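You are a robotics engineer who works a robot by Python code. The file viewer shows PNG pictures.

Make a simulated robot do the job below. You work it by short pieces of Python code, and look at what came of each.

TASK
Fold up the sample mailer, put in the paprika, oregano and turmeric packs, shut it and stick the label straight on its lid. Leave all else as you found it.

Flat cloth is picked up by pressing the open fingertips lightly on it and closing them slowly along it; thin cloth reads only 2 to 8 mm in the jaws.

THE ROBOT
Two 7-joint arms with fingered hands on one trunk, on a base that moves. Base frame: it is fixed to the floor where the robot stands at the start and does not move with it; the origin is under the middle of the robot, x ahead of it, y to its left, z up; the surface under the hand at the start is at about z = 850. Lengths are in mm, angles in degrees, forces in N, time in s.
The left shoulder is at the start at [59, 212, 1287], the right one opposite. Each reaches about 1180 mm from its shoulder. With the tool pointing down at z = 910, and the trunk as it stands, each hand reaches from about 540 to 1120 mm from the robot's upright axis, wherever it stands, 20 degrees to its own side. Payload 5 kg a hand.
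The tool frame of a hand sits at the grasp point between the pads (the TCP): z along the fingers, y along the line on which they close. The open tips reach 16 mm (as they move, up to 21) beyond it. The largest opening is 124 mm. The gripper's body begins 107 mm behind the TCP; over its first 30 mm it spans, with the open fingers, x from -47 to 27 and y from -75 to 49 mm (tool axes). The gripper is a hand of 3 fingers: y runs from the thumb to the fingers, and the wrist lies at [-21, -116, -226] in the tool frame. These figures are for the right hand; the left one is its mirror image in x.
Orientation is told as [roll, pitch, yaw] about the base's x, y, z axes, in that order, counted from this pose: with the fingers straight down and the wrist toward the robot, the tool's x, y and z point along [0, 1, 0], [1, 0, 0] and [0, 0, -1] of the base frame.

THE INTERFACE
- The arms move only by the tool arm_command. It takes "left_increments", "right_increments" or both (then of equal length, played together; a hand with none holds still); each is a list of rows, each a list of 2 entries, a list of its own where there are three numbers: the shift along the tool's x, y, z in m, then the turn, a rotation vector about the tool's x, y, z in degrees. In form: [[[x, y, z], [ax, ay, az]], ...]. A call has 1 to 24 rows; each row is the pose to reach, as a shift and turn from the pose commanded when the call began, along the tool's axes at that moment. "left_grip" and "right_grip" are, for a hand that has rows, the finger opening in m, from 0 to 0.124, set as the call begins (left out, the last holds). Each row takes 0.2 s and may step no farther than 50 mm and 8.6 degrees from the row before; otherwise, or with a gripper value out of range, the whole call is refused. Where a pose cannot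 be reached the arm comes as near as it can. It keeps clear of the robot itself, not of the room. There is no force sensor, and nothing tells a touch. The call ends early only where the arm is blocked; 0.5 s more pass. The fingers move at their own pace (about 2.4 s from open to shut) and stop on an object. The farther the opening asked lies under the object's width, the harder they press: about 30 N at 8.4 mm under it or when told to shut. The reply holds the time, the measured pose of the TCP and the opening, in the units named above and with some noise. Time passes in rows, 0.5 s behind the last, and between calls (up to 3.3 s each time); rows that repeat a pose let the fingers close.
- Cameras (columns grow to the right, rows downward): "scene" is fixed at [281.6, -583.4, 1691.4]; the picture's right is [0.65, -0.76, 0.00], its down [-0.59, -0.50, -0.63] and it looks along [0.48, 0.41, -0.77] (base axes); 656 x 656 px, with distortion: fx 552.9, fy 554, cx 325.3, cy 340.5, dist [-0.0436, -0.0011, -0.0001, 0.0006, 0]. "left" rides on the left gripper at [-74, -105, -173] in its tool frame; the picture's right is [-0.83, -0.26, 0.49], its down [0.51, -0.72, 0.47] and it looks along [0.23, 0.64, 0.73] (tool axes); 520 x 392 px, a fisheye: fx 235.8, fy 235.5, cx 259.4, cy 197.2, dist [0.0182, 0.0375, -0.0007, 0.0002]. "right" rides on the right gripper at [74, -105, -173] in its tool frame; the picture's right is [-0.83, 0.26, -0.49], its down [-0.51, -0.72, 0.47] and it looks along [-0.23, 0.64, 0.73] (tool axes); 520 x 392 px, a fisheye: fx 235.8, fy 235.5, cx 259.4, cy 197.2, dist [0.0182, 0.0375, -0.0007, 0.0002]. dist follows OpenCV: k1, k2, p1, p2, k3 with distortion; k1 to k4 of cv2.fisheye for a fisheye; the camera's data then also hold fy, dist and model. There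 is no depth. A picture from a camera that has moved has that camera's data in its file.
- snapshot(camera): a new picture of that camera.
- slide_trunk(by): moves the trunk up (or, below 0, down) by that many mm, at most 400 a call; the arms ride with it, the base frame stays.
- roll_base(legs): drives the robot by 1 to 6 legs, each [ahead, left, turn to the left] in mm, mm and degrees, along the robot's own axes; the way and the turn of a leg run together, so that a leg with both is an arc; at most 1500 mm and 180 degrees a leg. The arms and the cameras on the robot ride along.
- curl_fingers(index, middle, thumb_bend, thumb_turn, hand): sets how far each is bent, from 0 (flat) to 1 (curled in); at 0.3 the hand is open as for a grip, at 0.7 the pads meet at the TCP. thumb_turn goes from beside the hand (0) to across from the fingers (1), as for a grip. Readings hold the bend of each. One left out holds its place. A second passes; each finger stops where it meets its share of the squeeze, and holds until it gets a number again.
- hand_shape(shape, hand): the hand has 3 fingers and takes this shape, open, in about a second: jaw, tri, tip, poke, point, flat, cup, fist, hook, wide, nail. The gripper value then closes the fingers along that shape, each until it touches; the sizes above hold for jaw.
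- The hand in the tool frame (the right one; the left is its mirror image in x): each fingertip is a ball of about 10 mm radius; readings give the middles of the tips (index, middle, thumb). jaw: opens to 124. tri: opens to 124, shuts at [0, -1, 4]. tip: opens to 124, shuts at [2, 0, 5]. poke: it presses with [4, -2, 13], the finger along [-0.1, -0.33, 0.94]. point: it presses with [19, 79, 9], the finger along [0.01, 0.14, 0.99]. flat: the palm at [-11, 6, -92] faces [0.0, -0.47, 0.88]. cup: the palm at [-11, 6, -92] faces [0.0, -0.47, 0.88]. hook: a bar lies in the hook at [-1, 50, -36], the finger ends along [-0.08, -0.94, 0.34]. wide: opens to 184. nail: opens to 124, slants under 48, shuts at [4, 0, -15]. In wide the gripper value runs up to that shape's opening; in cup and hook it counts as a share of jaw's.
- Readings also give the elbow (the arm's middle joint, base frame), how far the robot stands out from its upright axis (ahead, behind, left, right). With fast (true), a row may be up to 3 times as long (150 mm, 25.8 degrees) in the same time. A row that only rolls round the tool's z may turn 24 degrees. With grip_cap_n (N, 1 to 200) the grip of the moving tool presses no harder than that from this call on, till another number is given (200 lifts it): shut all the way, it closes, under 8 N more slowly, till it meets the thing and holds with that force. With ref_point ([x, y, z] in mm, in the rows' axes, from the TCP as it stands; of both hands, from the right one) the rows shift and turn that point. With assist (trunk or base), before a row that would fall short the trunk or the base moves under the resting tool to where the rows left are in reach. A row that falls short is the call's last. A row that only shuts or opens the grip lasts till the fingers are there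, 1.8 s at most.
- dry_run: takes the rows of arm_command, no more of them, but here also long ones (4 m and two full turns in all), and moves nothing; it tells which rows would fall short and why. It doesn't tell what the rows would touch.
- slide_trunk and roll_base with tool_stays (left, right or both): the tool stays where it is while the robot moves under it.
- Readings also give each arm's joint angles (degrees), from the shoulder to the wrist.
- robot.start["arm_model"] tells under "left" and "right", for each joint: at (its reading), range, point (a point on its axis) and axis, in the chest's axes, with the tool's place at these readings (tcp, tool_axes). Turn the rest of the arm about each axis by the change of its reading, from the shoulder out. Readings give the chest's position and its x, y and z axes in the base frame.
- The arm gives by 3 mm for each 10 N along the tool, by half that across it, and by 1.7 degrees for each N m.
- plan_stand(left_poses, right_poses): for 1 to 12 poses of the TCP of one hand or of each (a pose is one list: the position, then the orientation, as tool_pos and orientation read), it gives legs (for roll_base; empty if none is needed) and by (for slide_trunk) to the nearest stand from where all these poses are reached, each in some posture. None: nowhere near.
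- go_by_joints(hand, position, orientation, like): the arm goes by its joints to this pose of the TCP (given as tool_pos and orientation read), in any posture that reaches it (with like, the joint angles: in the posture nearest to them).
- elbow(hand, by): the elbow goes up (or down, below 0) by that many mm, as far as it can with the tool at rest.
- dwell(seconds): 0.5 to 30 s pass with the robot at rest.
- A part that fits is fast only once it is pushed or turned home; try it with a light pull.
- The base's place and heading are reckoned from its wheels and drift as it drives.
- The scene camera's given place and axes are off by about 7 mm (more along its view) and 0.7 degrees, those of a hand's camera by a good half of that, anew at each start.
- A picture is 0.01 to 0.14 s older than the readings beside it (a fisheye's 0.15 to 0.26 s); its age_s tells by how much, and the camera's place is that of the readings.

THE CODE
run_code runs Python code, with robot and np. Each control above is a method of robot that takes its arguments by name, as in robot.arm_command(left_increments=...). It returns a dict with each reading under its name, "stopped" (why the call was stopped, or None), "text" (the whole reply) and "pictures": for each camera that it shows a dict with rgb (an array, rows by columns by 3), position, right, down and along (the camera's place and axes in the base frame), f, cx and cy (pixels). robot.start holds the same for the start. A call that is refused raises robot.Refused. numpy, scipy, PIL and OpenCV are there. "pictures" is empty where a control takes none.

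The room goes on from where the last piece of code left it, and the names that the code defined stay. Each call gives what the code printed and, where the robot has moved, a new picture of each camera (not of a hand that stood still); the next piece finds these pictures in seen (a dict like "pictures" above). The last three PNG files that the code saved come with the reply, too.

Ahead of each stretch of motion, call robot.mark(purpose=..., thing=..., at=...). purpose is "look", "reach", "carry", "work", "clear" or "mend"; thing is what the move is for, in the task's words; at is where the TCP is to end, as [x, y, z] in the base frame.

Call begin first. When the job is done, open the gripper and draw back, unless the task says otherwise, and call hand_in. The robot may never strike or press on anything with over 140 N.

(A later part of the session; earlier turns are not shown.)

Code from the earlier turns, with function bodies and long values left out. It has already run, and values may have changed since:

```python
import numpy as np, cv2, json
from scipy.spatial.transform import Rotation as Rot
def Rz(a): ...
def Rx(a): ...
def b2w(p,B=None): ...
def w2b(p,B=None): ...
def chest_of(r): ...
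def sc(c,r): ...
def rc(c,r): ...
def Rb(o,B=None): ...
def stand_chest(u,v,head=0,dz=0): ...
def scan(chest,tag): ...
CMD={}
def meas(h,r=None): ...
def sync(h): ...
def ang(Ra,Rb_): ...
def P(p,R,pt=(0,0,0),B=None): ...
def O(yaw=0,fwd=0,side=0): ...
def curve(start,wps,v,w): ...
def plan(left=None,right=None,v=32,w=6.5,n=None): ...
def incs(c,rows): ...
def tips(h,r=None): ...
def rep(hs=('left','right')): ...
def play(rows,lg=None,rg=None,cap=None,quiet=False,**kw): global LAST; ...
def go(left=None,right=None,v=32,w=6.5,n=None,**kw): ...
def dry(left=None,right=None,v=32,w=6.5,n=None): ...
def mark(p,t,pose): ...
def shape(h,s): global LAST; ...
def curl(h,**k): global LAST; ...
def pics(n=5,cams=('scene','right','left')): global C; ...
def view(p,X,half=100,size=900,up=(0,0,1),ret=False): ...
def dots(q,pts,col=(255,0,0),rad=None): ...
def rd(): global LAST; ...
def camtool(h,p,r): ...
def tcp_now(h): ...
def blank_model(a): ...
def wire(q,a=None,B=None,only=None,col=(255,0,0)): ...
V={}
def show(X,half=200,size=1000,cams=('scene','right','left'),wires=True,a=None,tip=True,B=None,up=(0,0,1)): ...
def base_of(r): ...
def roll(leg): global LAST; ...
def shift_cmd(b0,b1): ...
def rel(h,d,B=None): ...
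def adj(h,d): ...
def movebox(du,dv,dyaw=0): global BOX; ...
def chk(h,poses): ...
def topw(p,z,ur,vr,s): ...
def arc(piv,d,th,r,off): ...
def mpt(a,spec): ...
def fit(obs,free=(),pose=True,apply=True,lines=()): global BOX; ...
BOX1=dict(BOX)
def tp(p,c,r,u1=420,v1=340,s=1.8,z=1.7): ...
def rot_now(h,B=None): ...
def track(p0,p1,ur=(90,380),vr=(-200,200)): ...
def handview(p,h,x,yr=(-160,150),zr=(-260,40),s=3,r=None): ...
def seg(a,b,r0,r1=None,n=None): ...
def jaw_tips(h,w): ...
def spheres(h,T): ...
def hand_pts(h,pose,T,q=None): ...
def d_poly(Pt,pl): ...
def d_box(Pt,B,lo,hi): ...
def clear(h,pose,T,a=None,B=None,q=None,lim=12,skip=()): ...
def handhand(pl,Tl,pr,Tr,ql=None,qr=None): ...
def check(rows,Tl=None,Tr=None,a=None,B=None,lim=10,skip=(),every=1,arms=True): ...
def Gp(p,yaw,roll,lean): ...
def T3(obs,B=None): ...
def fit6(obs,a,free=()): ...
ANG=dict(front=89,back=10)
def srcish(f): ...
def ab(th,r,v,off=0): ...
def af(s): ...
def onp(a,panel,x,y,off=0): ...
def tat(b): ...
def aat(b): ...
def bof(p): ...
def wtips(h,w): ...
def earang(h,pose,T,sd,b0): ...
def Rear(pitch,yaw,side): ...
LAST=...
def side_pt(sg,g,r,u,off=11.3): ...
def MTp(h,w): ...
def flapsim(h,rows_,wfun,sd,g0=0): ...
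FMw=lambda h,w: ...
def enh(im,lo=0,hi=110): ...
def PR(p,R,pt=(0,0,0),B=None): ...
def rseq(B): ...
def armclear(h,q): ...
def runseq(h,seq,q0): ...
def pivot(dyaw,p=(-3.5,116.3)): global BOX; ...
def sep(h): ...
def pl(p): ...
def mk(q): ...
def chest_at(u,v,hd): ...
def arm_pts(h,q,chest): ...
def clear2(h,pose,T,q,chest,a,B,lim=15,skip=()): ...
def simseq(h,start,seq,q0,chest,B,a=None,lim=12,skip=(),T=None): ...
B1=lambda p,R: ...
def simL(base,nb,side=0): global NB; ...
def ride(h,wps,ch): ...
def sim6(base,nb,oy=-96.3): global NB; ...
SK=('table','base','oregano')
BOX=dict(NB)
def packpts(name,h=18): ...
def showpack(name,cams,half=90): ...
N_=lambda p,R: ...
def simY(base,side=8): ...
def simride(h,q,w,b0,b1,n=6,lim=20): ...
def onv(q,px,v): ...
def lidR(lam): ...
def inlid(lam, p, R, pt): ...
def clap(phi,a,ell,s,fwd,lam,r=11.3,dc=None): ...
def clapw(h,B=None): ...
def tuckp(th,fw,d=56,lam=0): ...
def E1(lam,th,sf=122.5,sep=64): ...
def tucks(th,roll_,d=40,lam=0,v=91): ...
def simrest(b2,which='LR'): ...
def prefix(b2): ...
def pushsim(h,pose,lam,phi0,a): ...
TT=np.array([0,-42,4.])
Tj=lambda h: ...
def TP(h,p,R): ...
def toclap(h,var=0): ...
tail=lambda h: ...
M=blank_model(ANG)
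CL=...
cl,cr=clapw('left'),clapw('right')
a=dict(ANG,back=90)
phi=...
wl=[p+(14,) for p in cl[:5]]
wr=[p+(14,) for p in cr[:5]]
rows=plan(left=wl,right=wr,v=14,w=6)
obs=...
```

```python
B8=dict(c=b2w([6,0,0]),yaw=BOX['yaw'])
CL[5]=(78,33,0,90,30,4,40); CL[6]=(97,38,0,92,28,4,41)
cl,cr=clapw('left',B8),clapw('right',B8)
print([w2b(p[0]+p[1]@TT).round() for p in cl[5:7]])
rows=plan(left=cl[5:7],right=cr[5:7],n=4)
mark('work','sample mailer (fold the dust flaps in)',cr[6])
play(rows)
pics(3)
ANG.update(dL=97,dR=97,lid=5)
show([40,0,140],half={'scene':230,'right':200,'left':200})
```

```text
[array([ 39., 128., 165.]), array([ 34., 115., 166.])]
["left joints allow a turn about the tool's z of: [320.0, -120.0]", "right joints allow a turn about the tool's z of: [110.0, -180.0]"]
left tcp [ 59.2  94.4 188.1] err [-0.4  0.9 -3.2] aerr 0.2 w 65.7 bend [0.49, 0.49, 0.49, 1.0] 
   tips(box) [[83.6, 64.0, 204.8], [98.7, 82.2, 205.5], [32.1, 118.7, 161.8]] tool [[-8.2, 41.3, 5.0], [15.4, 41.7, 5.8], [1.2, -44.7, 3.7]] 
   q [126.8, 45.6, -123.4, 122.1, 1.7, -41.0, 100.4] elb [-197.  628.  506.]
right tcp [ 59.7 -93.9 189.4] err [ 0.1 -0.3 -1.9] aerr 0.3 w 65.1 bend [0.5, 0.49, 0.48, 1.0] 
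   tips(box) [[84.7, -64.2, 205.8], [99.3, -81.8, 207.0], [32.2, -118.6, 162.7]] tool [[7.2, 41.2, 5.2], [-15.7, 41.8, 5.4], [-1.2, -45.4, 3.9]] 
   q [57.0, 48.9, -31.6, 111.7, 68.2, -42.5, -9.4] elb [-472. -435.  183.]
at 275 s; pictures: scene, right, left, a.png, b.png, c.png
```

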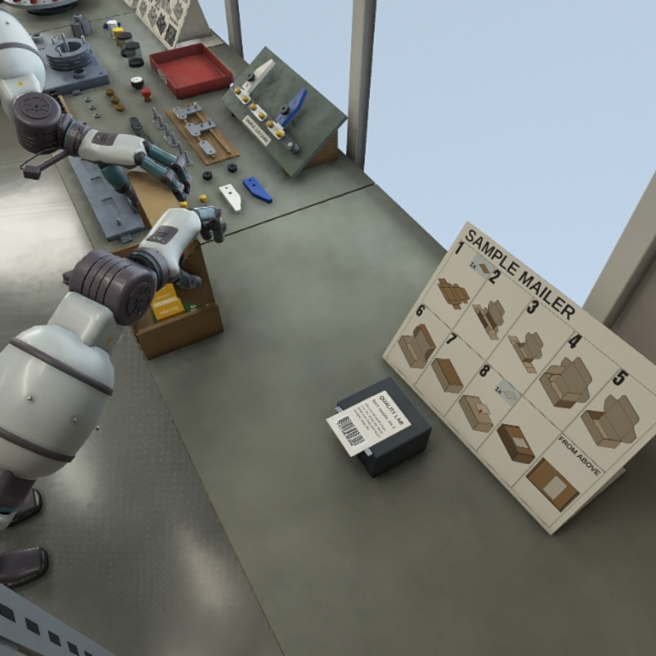

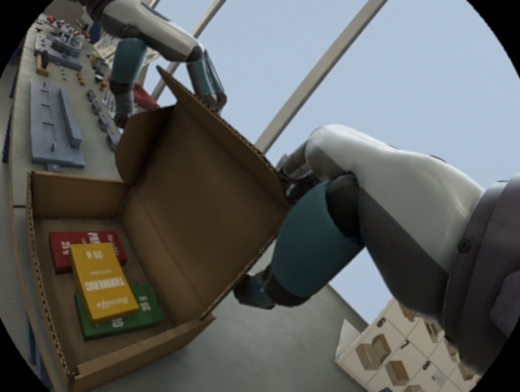

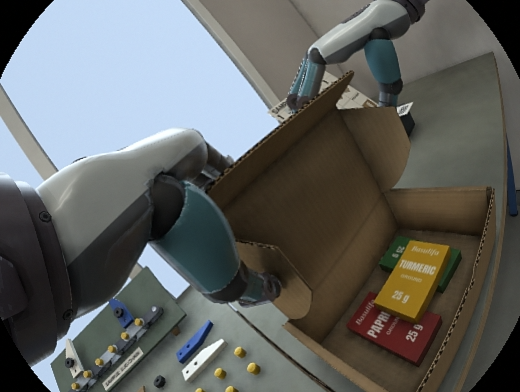

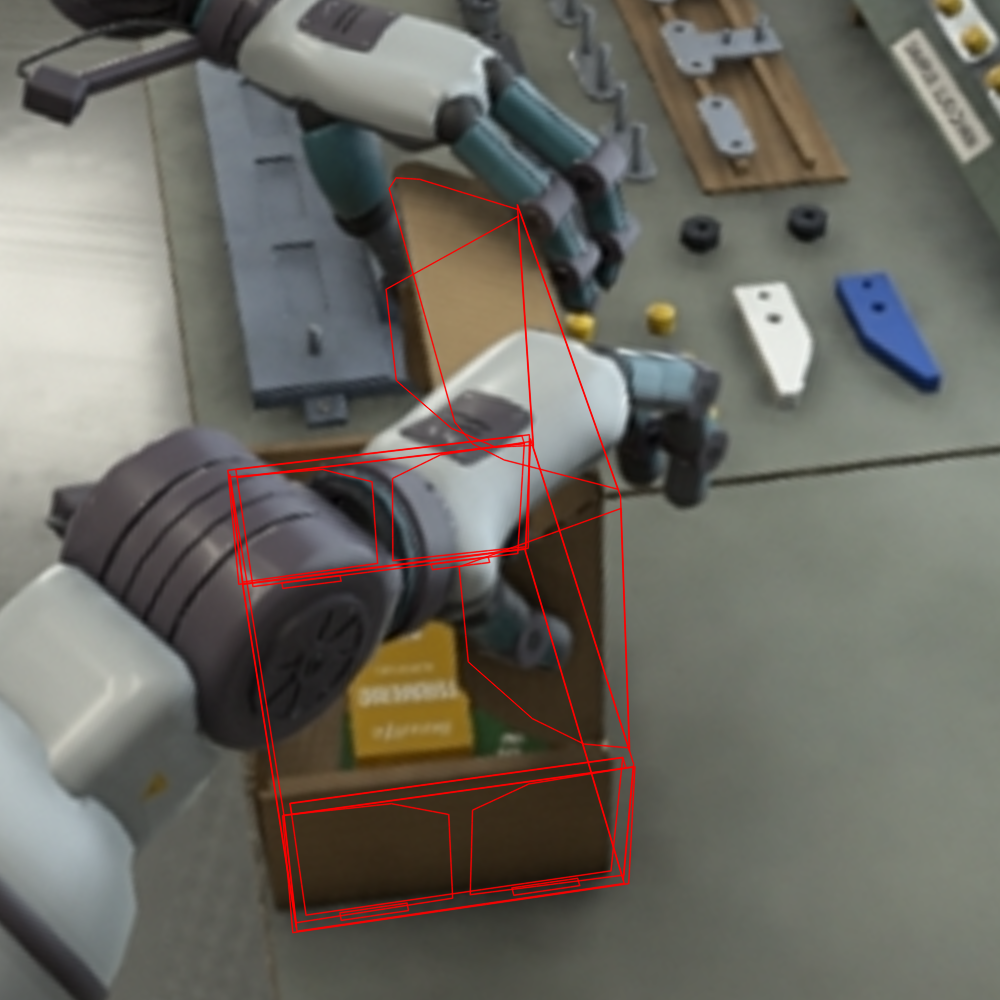

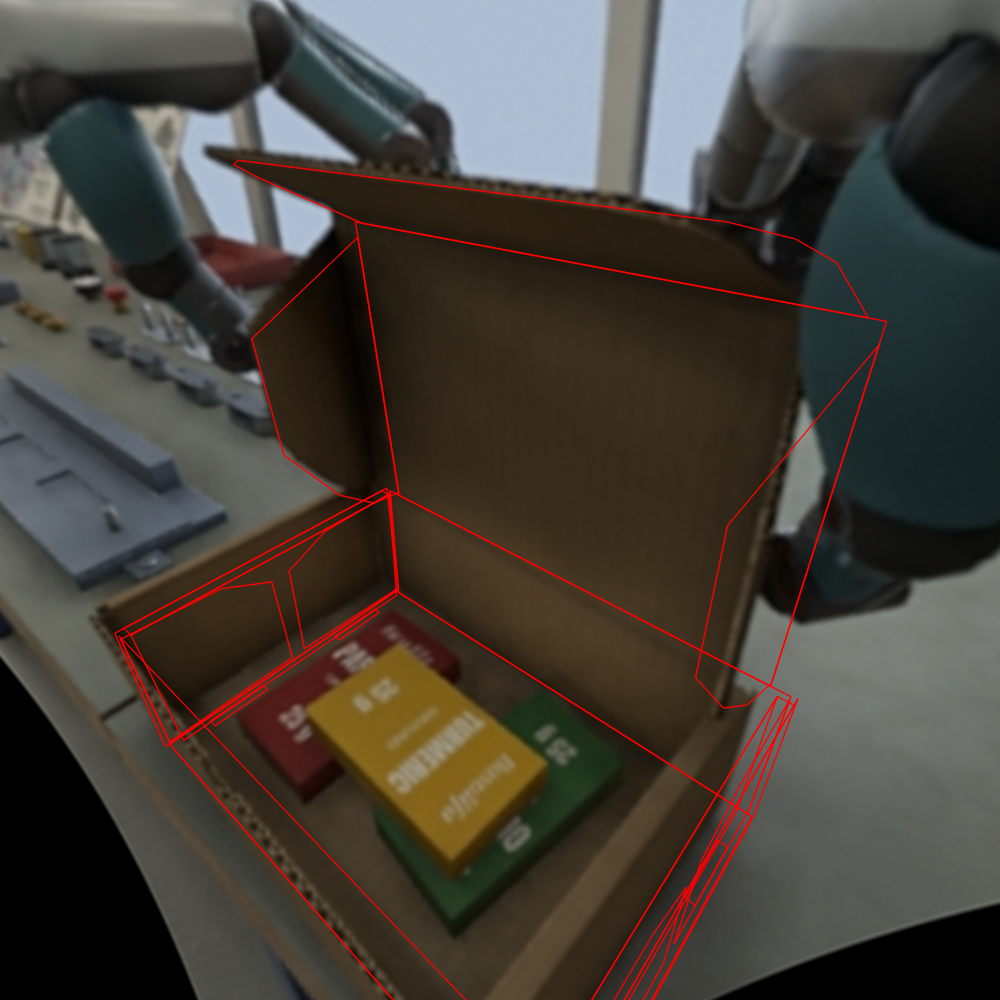

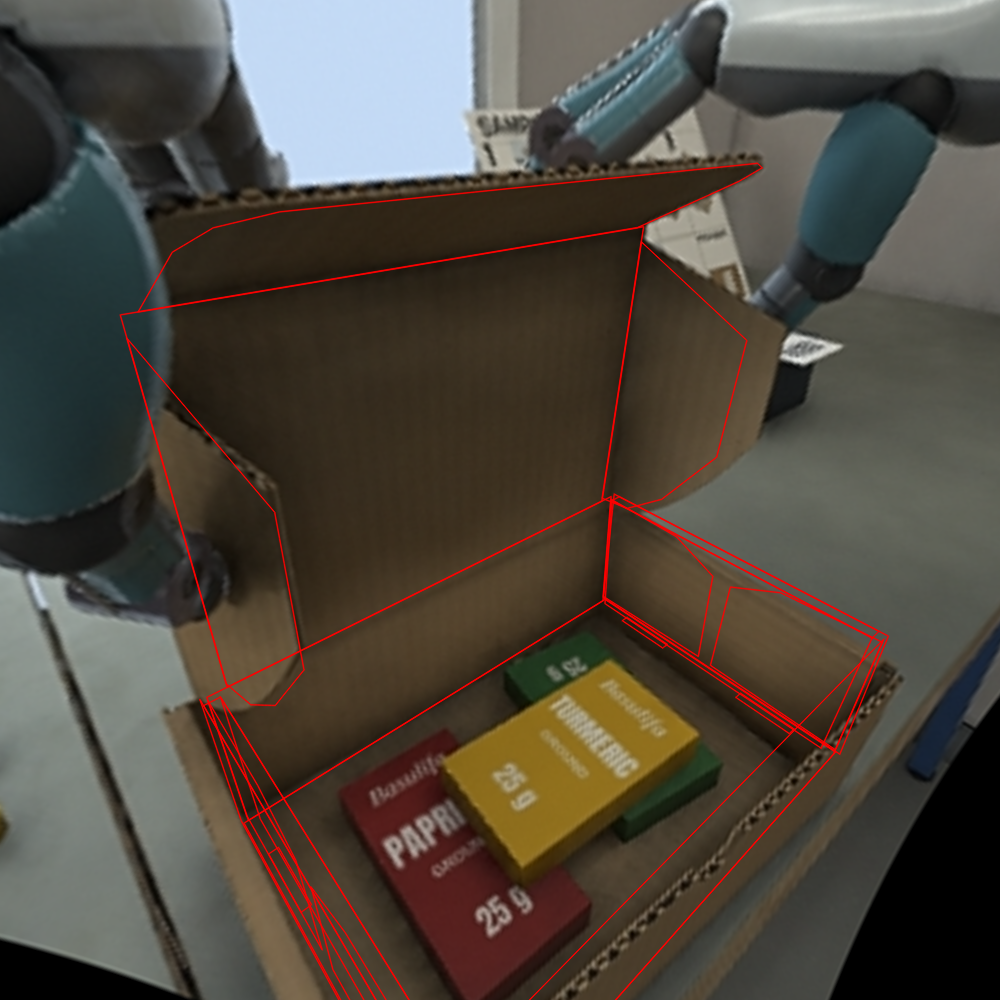

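```python
obs=[(V['scene'],(275,908),('oR',3)),(V['scene'],(612,868),('oR',0)),(V['scene'],(260,797),('oR',2)),
(V['right'],(103,608),('oL',1)),(V['right'],(332,213),('lid',1)),(V['right'],(252,316),('dL',4)),(V['right'],(750,693),('oR',1)),
(V['left'],(165,713),('oL',2)),(V['left'],(893,668),('oR',2)),(V['left'],(783,325),('dR',4)),(V['left'],(760,440),('dR',3)),(V['left'],(273,485),('dL',4)),(V['left'],(300,655),('dL',3)),(V['left'],(645,225),('lid',2))]
fit(obs,free=('lid','dL','dR'))
print(w2b(BOX['c'],BOX1).round(1),BOX['yaw']-BOX1['yaw']); rep()
show([40,0,140],half={'scene':230,'right':200,'left':200})
def lidcoords(X,lam=None):
    lam=ANG['lid']+ANG['back']-90 if lam is None else lam
    return (w2b(X)-np.array([76+77.3*np.cos(np.radians(ANG['back'])),0,77.3]))@lidR(lam)
for h in CMD: print(h,lidcoords(tips(h)).round(1).tolist())
```

```text
move [-4.  14.3 -2.1] {'lid': np.float64(4.5), 'dL': np.float64(110.0), 'dR': np.float64(61.5)} res [2.6 3.3 3.5 3.3 4.3 7.6 3.7 1.3 1.3 0.2 4.  3.9 1.3 3.7] []
[ 39.  110.5   0. ] -1.8450086672895516
left tcp [ 60.3  82.5 188.1] err [-0.5  0.9 -3.2] aerr 0.2 w 65.7 bend [0.49, 0.49, 0.49, 1.0] 
   tips(box) [[85.7, 53.0, 204.8], [100.2, 71.6, 205.5], [32.3, 105.7, 161.8]] tool [[-8.2, 41.3, 5.0], [15.4, 41.7, 5.8], [1.2, -44.7, 3.7]] 
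   q [126.8, 45.6, -123.4, 122.1, 1.7, -41.0, 100.4] elb [-215.  606.  506.]
right tcp [  67.7 -105.7  189.4] err [ 0.1 -0.3 -1.9] aerr 0.3 w 65.1 bend [0.5, 0.49, 0.48, 1.0] 
   tips(box) [[91.6, -75.1, 205.8], [106.8, -92.2, 207.0], [41.1, -131.4, 162.7]] tool [[7.2, 41.2, 5.2], [-15.7, 41.8, 5.4], [-1.2, -45.4, 3.9]] 
   q [57.0, 48.9, -31.6, 111.7, 68.2, -42.5, -9.4] elb [-451. -466.  184.]
left [[14.3, 53.0, 127.0], [28.7, 71.6, 126.8], [-41.3, 105.7, 86.8]]
right [[20.1, -75.1, 127.7], [35.4, -92.2, 128.1], [-32.5, -131.4, 87.2]]
at 275 s; pictures: a.png, b.png, c.png
```

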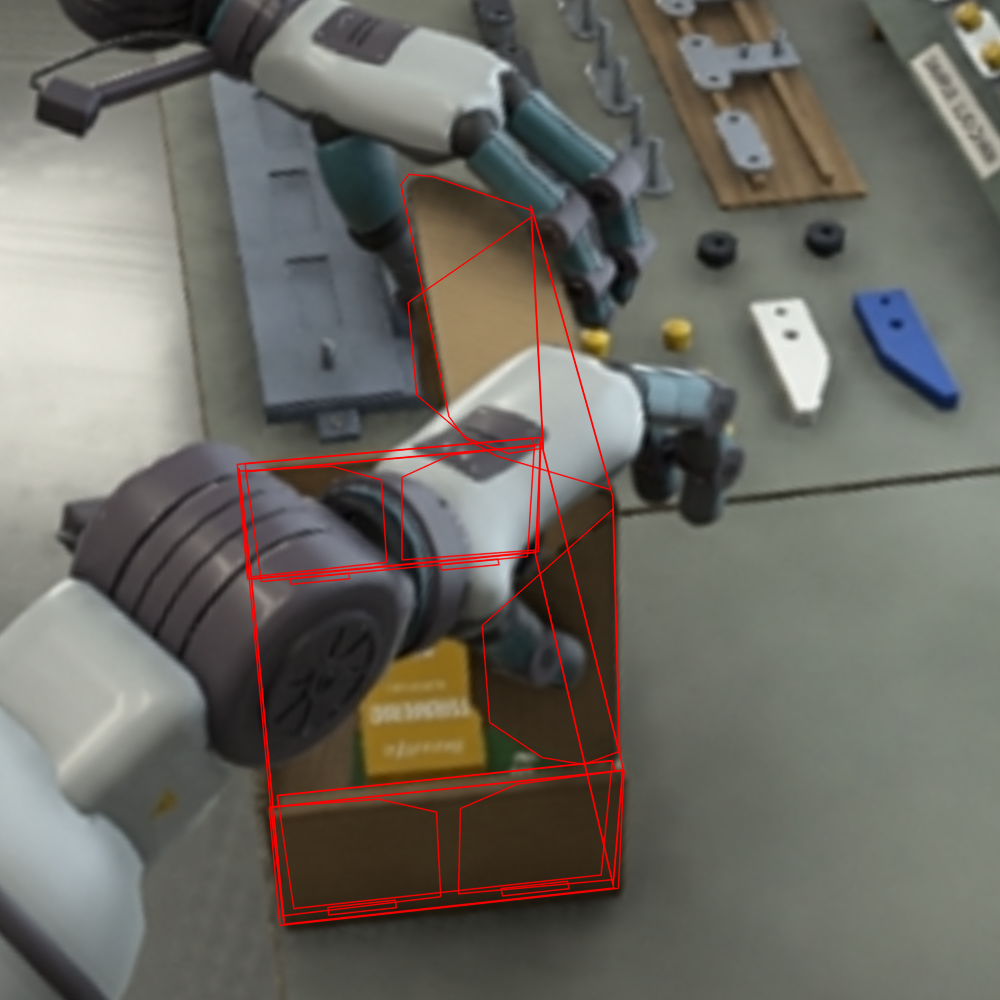

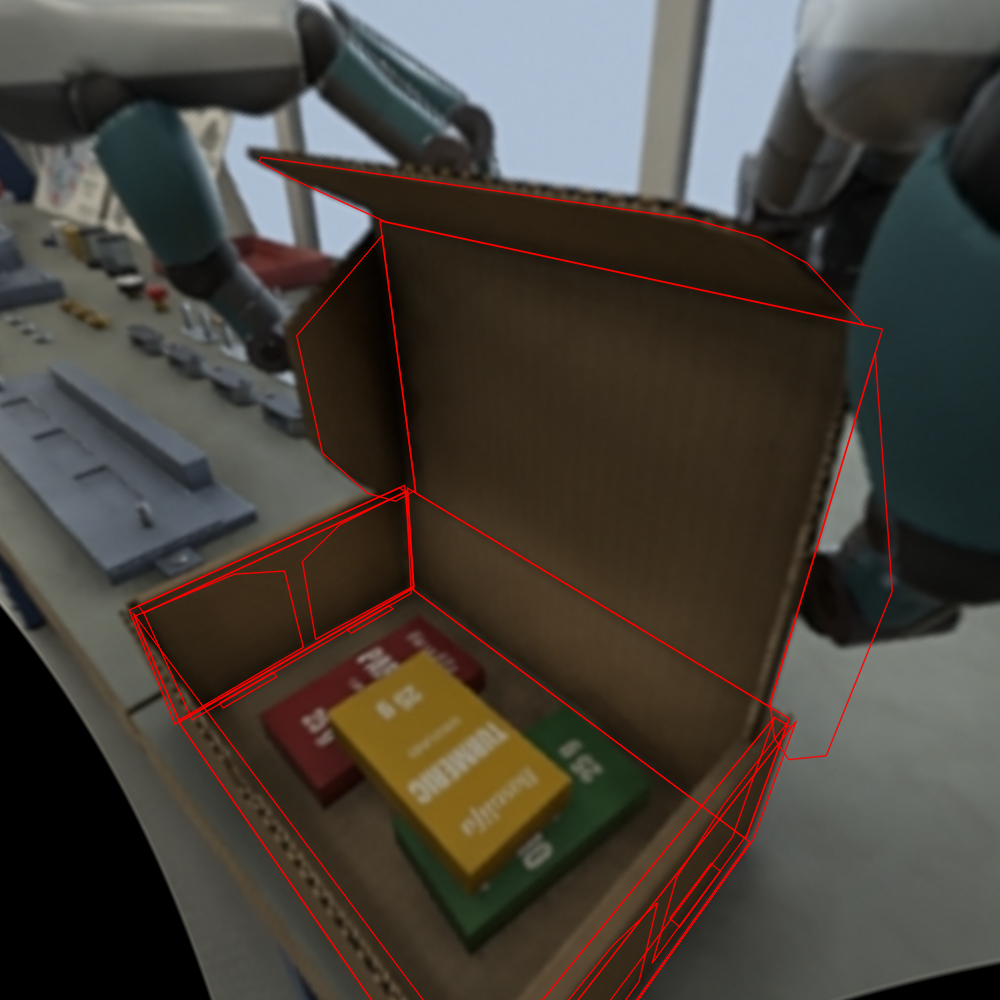

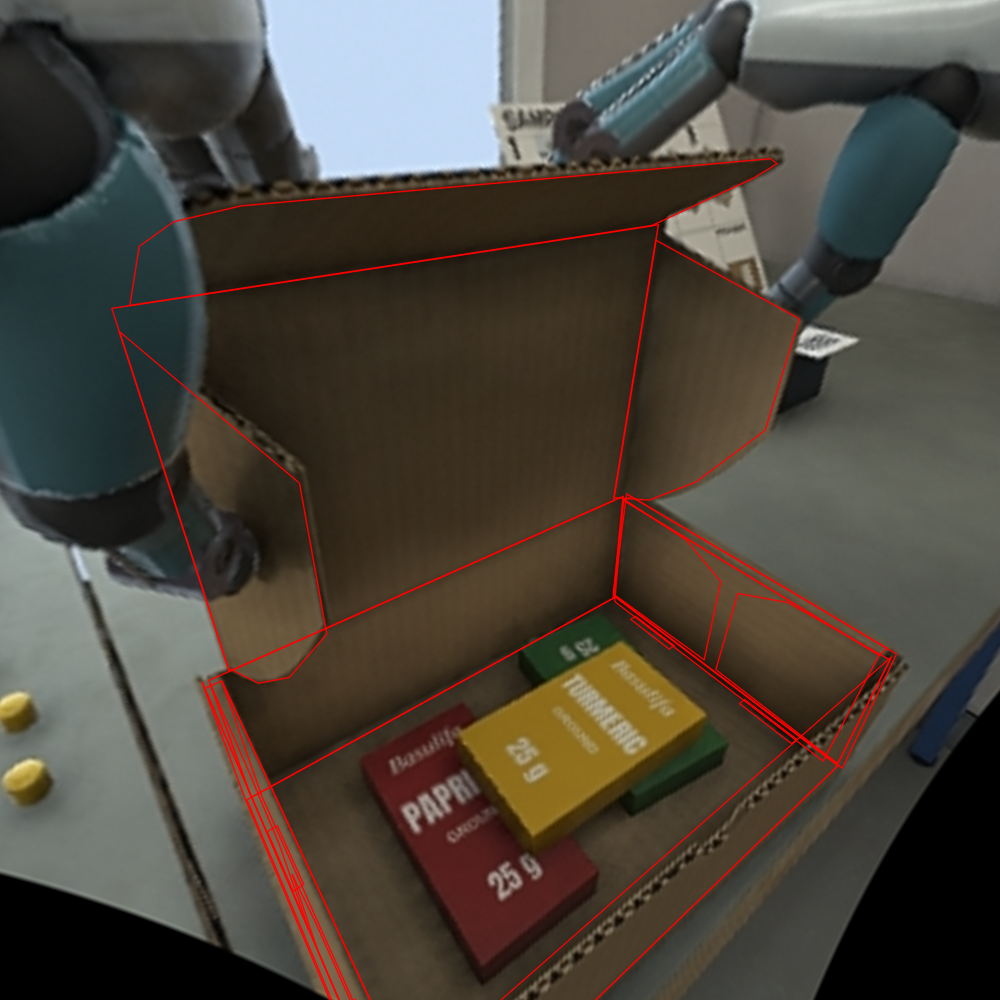

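```python
ANG.update(dR=72)
HG=np.array([77.5,0,77.3])
def LG(h,n,v,s,a,fwd,lam,B=None): return (P if h=='left' else PR)(*inlid(lam,[-n,v,s],O(-a,fwd),TT),B=B)
tl=LG('left',26,112,90,54,28,3); tr=LG('right',38.5,112,90,40,28,3)
for h,p in (('left',tl),('right',tr)):
    T_=p[0]+np.array(LAST[h+'_fingertips'])@p[1].T; print(h,lidcoords(T_).round(1).tolist(),clear(h,p,LAST[h+'_fingertips'],dict(ANG,dL=98,dR=98),None,None,6,SK))
rows=plan(left=[tl],right=[tr],n=5)
mark('work','sample mailer (fold the dust flaps in)',tr)
play(rows)
pics(3)
ANG.update(dL=100,dR=97)
show([40,0,140],half={'scene':230,'right':200,'left':200})
```

```text
left [[10.2, 47.3, 128.3], [29.8, 60.6, 127.8], [-27.1, 114.7, 89.0]] [(-2, 'thumb_tip', 'dL'), (-1, 'index', 'lid'), (-1, 'index', 'tuck'), (-1, 'index_tip', 'lid'), (3, 'thumb', 'dL')]
right [[12.9, -58.9, 128.0], [28.1, -76.0, 128.2], [-40.7, -114.9, 88.5]] [(0, 'thumb_tip', 'dR'), (1, 'index', 'lid'), (1, 'index', 'tuck'), (1, 'index_tip', 'lid'), (4, 'thumb', 'dR')]
["left joints allow a turn about the tool's z of: [300.0, -150.0]", "right joints allow a turn about the tool's z of: [110.0, -180.0]"]
left tcp [ 65.5  83.7 187.7] err [-0.8  0.1 -2.4] aerr 0.4 w 63.4 bend [0.49, 0.49, 0.5, 0.99] 
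   tips(box) [[81.1, 47.5, 203.5], [100.5, 60.9, 203.9], [44.7, 112.0, 163.5]] tool [[-8.2, 41.3, 5.0], [15.4, 41.7, 5.8], [-0.9, -42.5, 3.6]] 
   q [127.0, 48.1, -123.9, 114.2, -2.5, -14.2, 96.6] elb [-227.  624.  509.]
right tcp [ 59.  -88.8 189.3] err [-1.1  0.6 -0.5] aerr 0.4 w 63.7 bend [0.5, 0.49, 0.49, 1.0] 
   tips(box) [[83.1, -58.2, 205.4], [98.3, -75.2, 206.3], [31.8, -111.6, 164.2]] tool [[7.2, 41.2, 5.2], [-15.7, 41.8, 5.4], [1.0, -43.3, 3.7]] 
   q [56.5, 48.1, -32.2, 113.0, 65.7, -43.7, -6.4] elb [-449. -464.  184.]
at 277 s; pictures: scene, right, left, a.png, b.png, c.png
```

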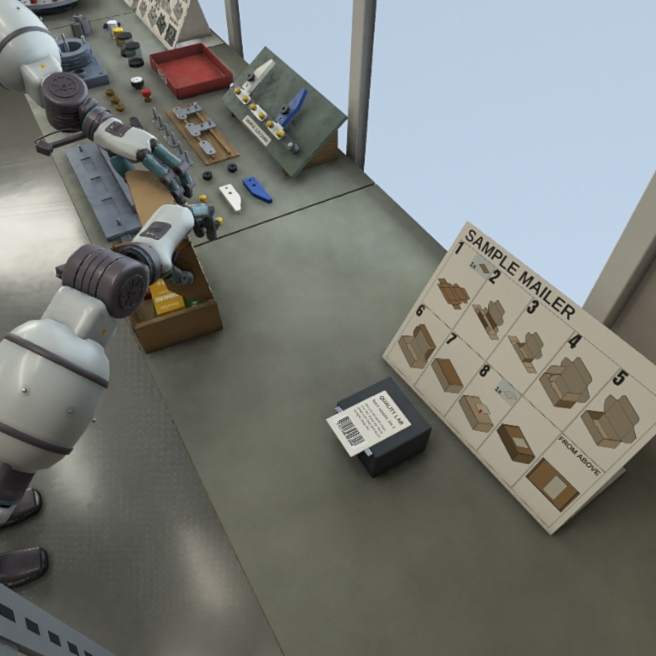

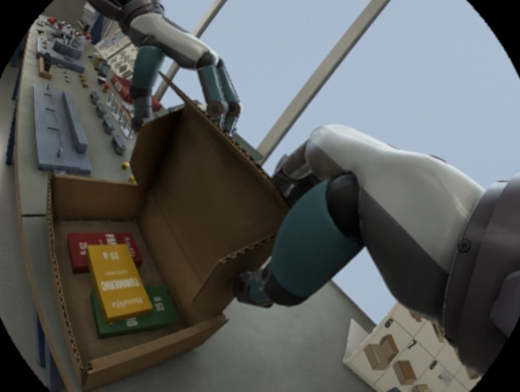

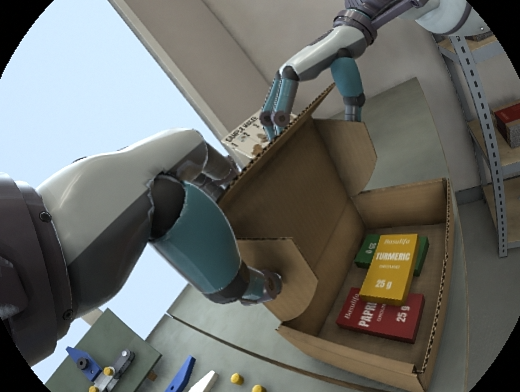

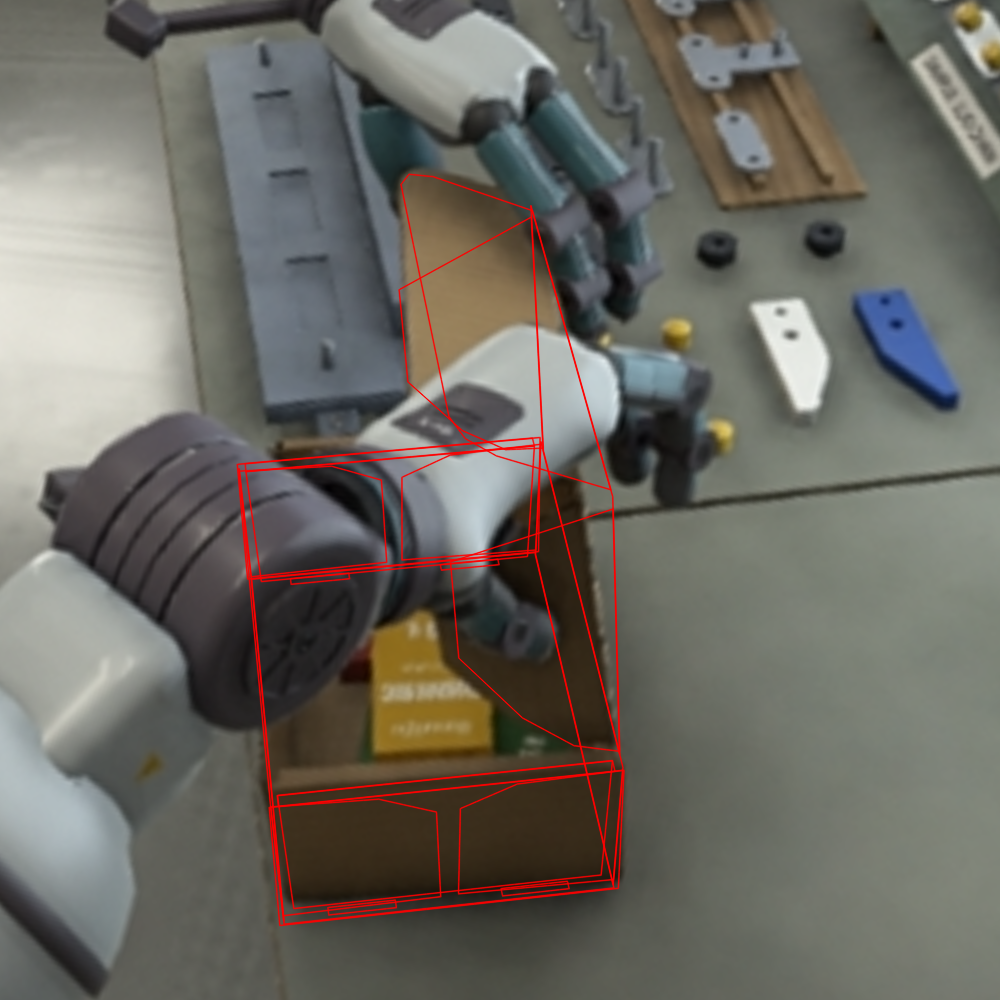

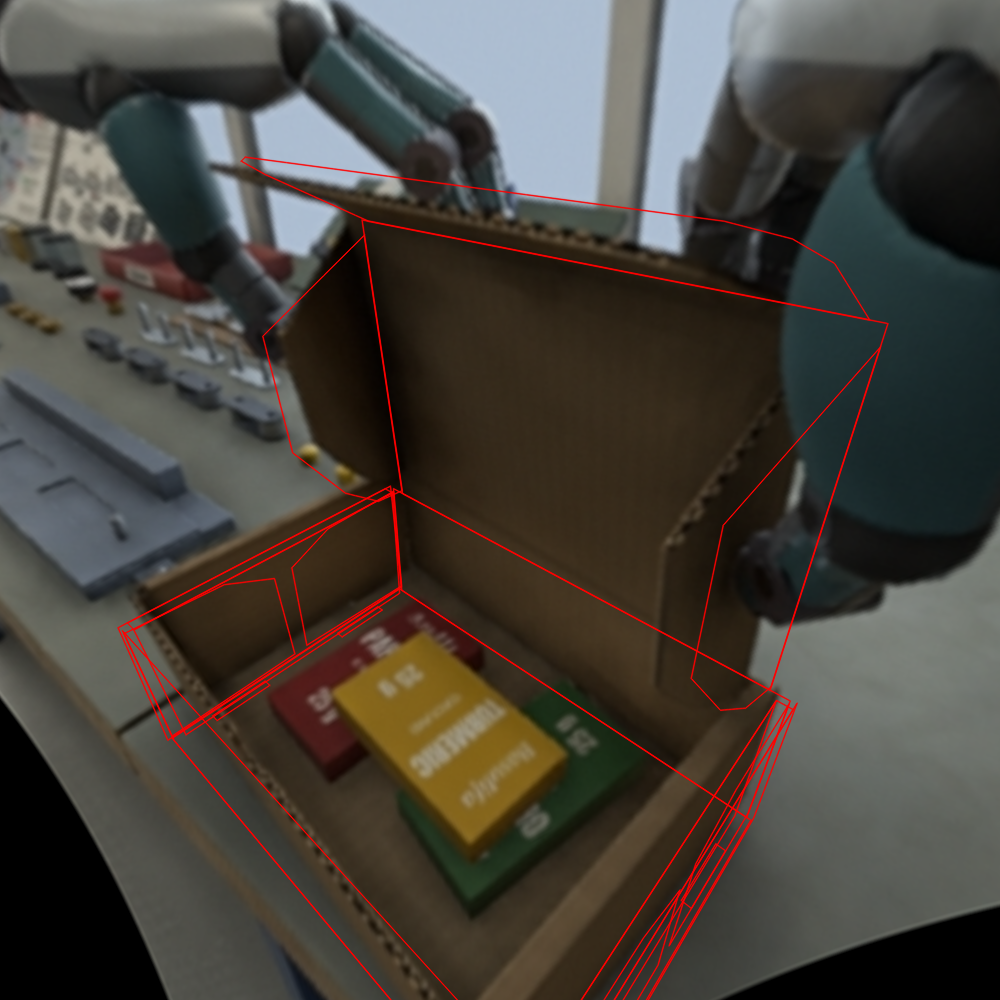

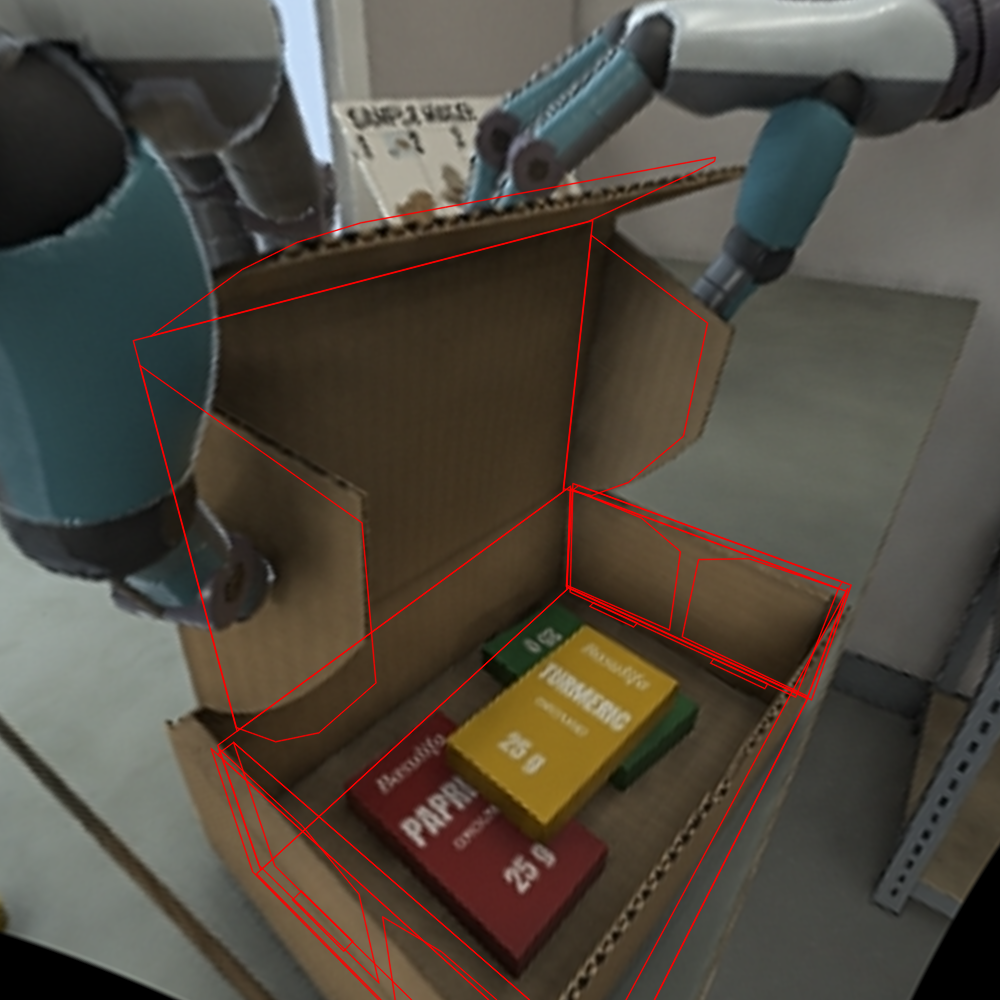

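```python
obs=[(V['scene'],(283,905),('oR',3)),(V['scene'],(618,887),('oR',0)),(V['scene'],(283,442),('oL',1)),
(V['right'],(138,585),('oL',1)),(V['right'],(778,690),('oR',1)),(V['right'],(667,548),('dR',4)),(V['right'],(657,690),('dR',3)),(V['right'],(280,330),('dL',4)),(V['right'],(305,445),('dL',3)),(V['right'],(350,217),('lid',1)),
(V['left'],(167,722),('oL',2)),(V['left'],(848,598),('oR',2)),(V['left'],(578,488),('oR',1)),(V['left'],(365,495),('dL',4)),(V['left'],(365,645),('dL',3)),(V['left'],(733,328),('dR',4)),(V['left'],(703,440),('dR',3)),(V['left'],(615,218),('lid',2))]
fit(obs,free=('lid','dL','dR'))
print(w2b(BOX['c'],BOX1).round(1),BOX['yaw']-BOX1['yaw']); rep()
show([40,0,140],half={'scene':230,'right':200,'left':200})
for h in CMD: print(h,lidcoords(tips(h)).round(1).tolist())
```

```text
move [ 6.6  9.7 -4.5] {'lid': np.float64(8.2), 'dL': np.float64(111.5), 'dR': np.float64(91.5)} res [6.2 4.4 8.4 3.8 4.7 4.3 3.2 6.1 8.8 6.6 5.5 3.  2.8 7.  5.9 6.3 7.4 4.3] []
[ 45.9 120.    0. ] -6.365907398915301
left tcp [ 52.9  78.4 187.7] err [-0.8  0.1 -2.4] aerr 0.4 w 63.4 bend [0.49, 0.49, 0.5, 0.99] 
   tips(box) [[71.3, 43.6, 203.5], [89.6, 58.4, 203.9], [30.0, 105.0, 163.5]] tool [[-8.2, 41.3, 5.0], [15.4, 41.7, 5.8], [-0.9, -42.5, 3.6]] 
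   q [127.0, 48.1, -123.9, 114.2, -2.5, -14.2, 96.6] elb [-281.  593.  509.]
right tcp [ 60.  -94.  189.3] err [-1.1  0.5 -0.5] aerr 0.4 w 63.7 bend [0.5, 0.49, 0.49, 1.0] 
   tips(box) [[81.6, -61.6, 205.4], [98.1, -77.4, 206.3], [34.7, -118.9, 164.2]] tool [[7.2, 41.2, 5.2], [-15.7, 41.8, 5.4], [1.0, -43.3, 3.7]] 
   q [56.5, 48.1, -32.2, 113.0, 65.7, -43.7, -6.4] elb [-417. -508.  184.]
left [[7.9, 43.6, 126.2], [26.2, 58.4, 124.4], [-37.7, 105.0, 91.2]]
right [[18.4, -61.6, 126.9], [35.0, -77.4, 125.8], [-33.0, -118.9, 91.3]]
at 277 s; pictures: a.png, b.png, c.png
```

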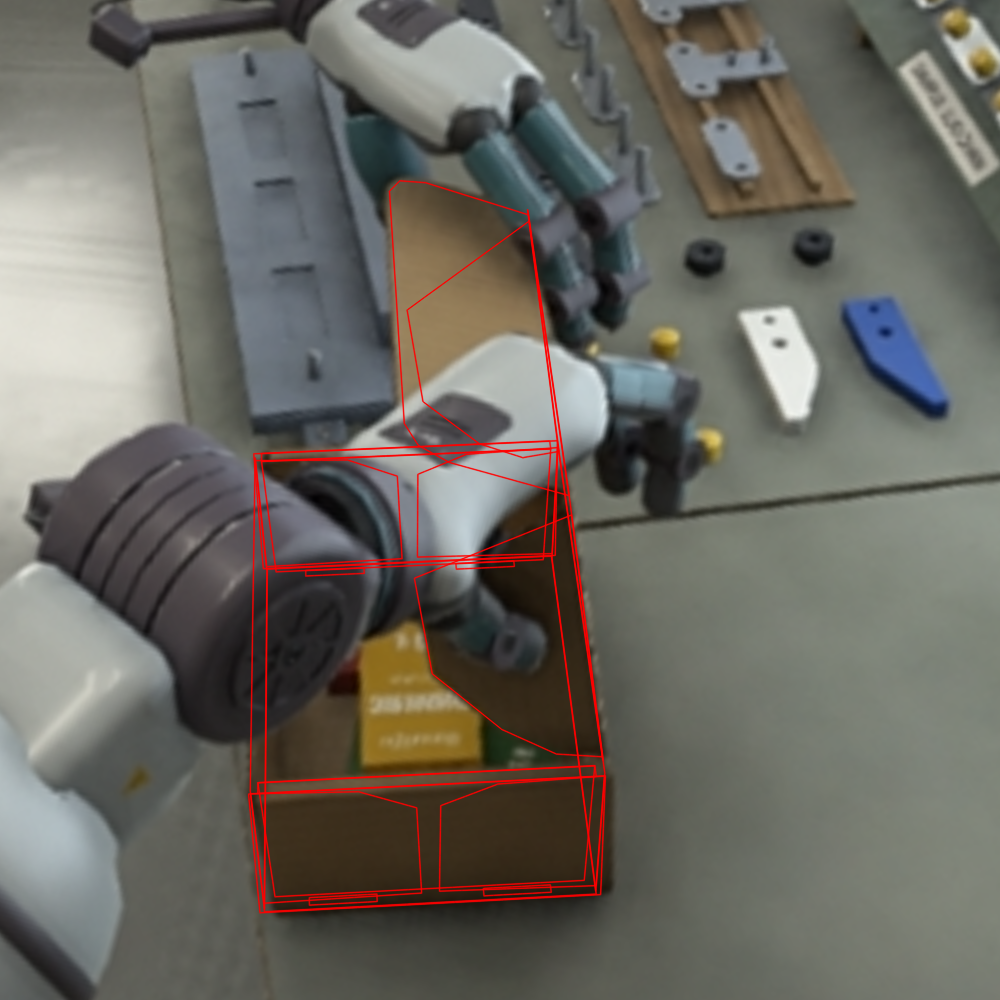

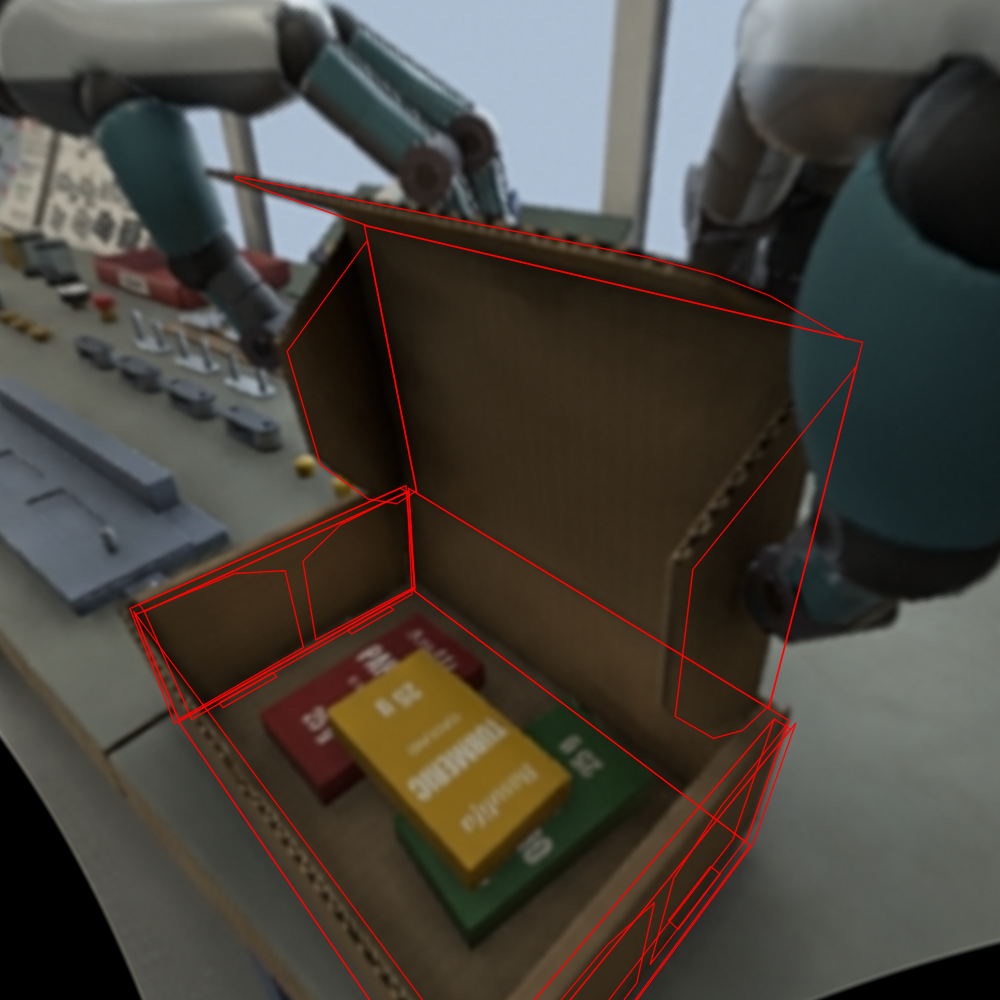

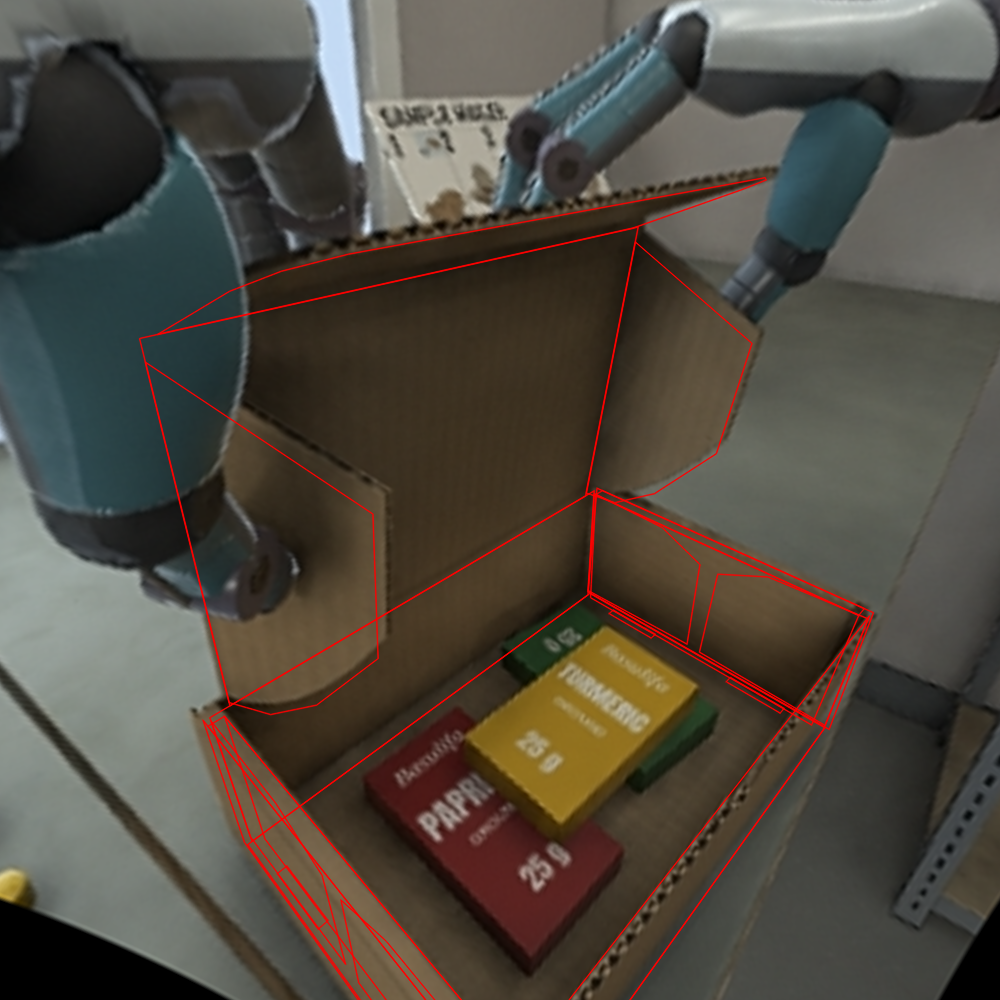

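```python
Vs=dict(V); 
for k,(q,_,_) in (('scene',obs[0]),('right',obs[3]),('left',obs[10])): V[k]=q
o6=[('scene' if q is obs[0][0] else 'right' if q is obs[3][0] else 'left',px,sp) for q,px,sp in obs]
aa,Rm,pos=fit6(o6,ANG,('lid','dL','dR'))
V.update(Vs)
lam=aa['lid']+aa['back']-90
for h in CMD:
    X=(w2b(tips(h))-pos)@Rm; print(h,((X-np.array([78,0,77.3]))@lidR(lam)).round(1).tolist())
print([ (Rm@np.array(c)+pos).round(1).tolist() for c in ([78,120,0],[78,-120,0],[-78,120,0],[-78,-120,0])])
```

```text
pos [2.8 0.3 3.2] rpy [ 0.3 -2.2 -0.2] {'lid': np.float64(7.6), 'dL': np.float64(111.5), 'dR': np.float64(92.3)} [4.4 6.2 8.3 3.1 3.3 2.2 1.7 1.8 6.1 5.8 2.6 3.6 5.4 3.6 3.2 2.8 4.3 2.4]
left [[10.7, 44.4, 119.5], [28.9, 59.3, 117.2], [-36.1, 105.5, 85.6]]
right [[21.6, -60.8, 120.4], [38.1, -76.5, 118.9], [-30.6, -118.4, 86.6]]
[[81.1, 120.1, 6.8], [80.4, -119.9, 5.7], [-74.8, 120.5, 0.8], [-75.5, -119.5, -0.4]]
at 277 s; pictures: none, as the robot has not moved
```

```python
HG=np.array([78,0,77.3])
Rb=Rz(BOX['yaw']); Rl=Rb@Rm@lidR(lam); pl0=b2w(Rm@HG+pos)
Mh={h:((CMD[h][0]-pl0)@Rl,Rl.T@CMD[h][1]) for h in CMD}
Bs=dict(c=b2w([pos[0],pos[1],0]),yaw=BOX['yaw']-0.2); Be=dict(c=b2w([82,105,0],BOX1),yaw=BOX1['yaw'])
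def lowpose(h,lam_,k,m):
    B=dict(c=Bs['c']*(1-m)+Be['c']*m,yaw=Bs['yaw']*(1-m)+Be['yaw']*m); p,R=Mh[h]; sg=1 if h=='left' else -1
    tip=p+R@TT+np.array([0,-sg*1.2*min(1,k*4),0]); R2=R@Rot.from_rotvec([np.radians(7*k),0,0]).as_matrix()
    return P(HG+lidR(lam_)@tip-[0,0,1.5*min(1,k*4)],lidR(lam_)@R2,TT,B=B),B
ks=[(lam+ (52-lam)*k,k,m) for k,m in ((.15,0),(.3,0),(.45,.08),(.6,.25),(.75,.48),(.9,.75),(1,1))]
WL={h:[lowpose(h,*x)[0] for x in ks] for h in CMD}
for h in CMD:
    for x in ks[::2]:
        p,B=lowpose(h,*x); T_=p[0]+np.array(LAST[h+'_fingertips'])@p[1].T
        print(h,round(x[0]),((w2b(T_,B)-HG)@lidR(x[0])).round().tolist(),w2b(T_,B)[2].round(),clear(h,p,LAST[h+'_fingertips'],dict(ANG,lid=x[0]+1.5,dL=111,dR=95),B,None,9,SK+('dL','dR','lid'))[:4])
    simseq(h,CMD[h],[('lower',WL[h],64)],LAST[h+'_joint angles'],chest_of(LAST),BOX,skip=SK+tuple(blank_model(ANG)),lim=15)
dry(left=WL['left'],right=WL['right'],n=11)
```

```text
left 13 [[12.0, 43.0, 120.0], [30.0, 58.0, 117.0], [-35.0, 105.0, 87.0]] [ 24. 105. 154.] [(1, 'index', 'tuck'), (7, 'thumb', 'tuck')]
left 27 [[12.0, 42.0, 116.0], [30.0, 56.0, 114.0], [-35.0, 104.0, 87.0]] [  7. 104. 139.] [(2, 'index', 'tuck'), (4, 'thumb', 'tuck')]
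left 41 [[12.0, 41.0, 114.0], [30.0, 55.0, 111.0], [-36.0, 104.0, 87.0]] [ -6. 104. 120.] [(1, 'thumb', 'tuck'), (2, 'index', 'tuck')]
left 52 [[12.0, 40.0, 111.0], [30.0, 55.0, 109.0], [-36.0, 104.0, 87.0]] [-13. 104. 103.] [(-1, 'thumb', 'tuck'), (3, 'index', 'tuck')]
lower ik 0 [100, 48, -114, 122, -47, -53, 87] elb [-170, 738, 356] []
right 13 [[23.0, -60.0, 118.0], [40.0, -76.0, 117.0], [-30.0, -118.0, 86.0]] [  30. -118.  155.] []
right 27 [[23.0, -59.0, 115.0], [40.0, -75.0, 114.0], [-30.0, -118.0, 86.0]] [  12. -118.  140.] []
right 41 [[24.0, -58.0, 112.0], [40.0, -74.0, 111.0], [-31.0, -118.0, 86.0]] [  -1. -118.  123.] []
right 52 [[24.0, -57.0, 110.0], [40.0, -73.0, 109.0], [-31.0, -118.0, 86.0]] [  -9. -118.  106.] []
lower ik 0 [47, 56, -44, 113, 47, 5, -21] elb [-501, -368, 192] []
11 rows: every row is in reach
left fingertips at the last pose, as now bent (base frame): [[713.0, 181.0, 1006.0], [731.0, 191.0, 1020.0], [725.0, 245.0, 953.0]]
right fingertips at the last pose, as now bent (base frame): [[689.0, 87.0, 1014.0], [694.0, 67.0, 1027.0], [655.0, 34.0, 957.0]]
at 277 s; pictures: scene
```

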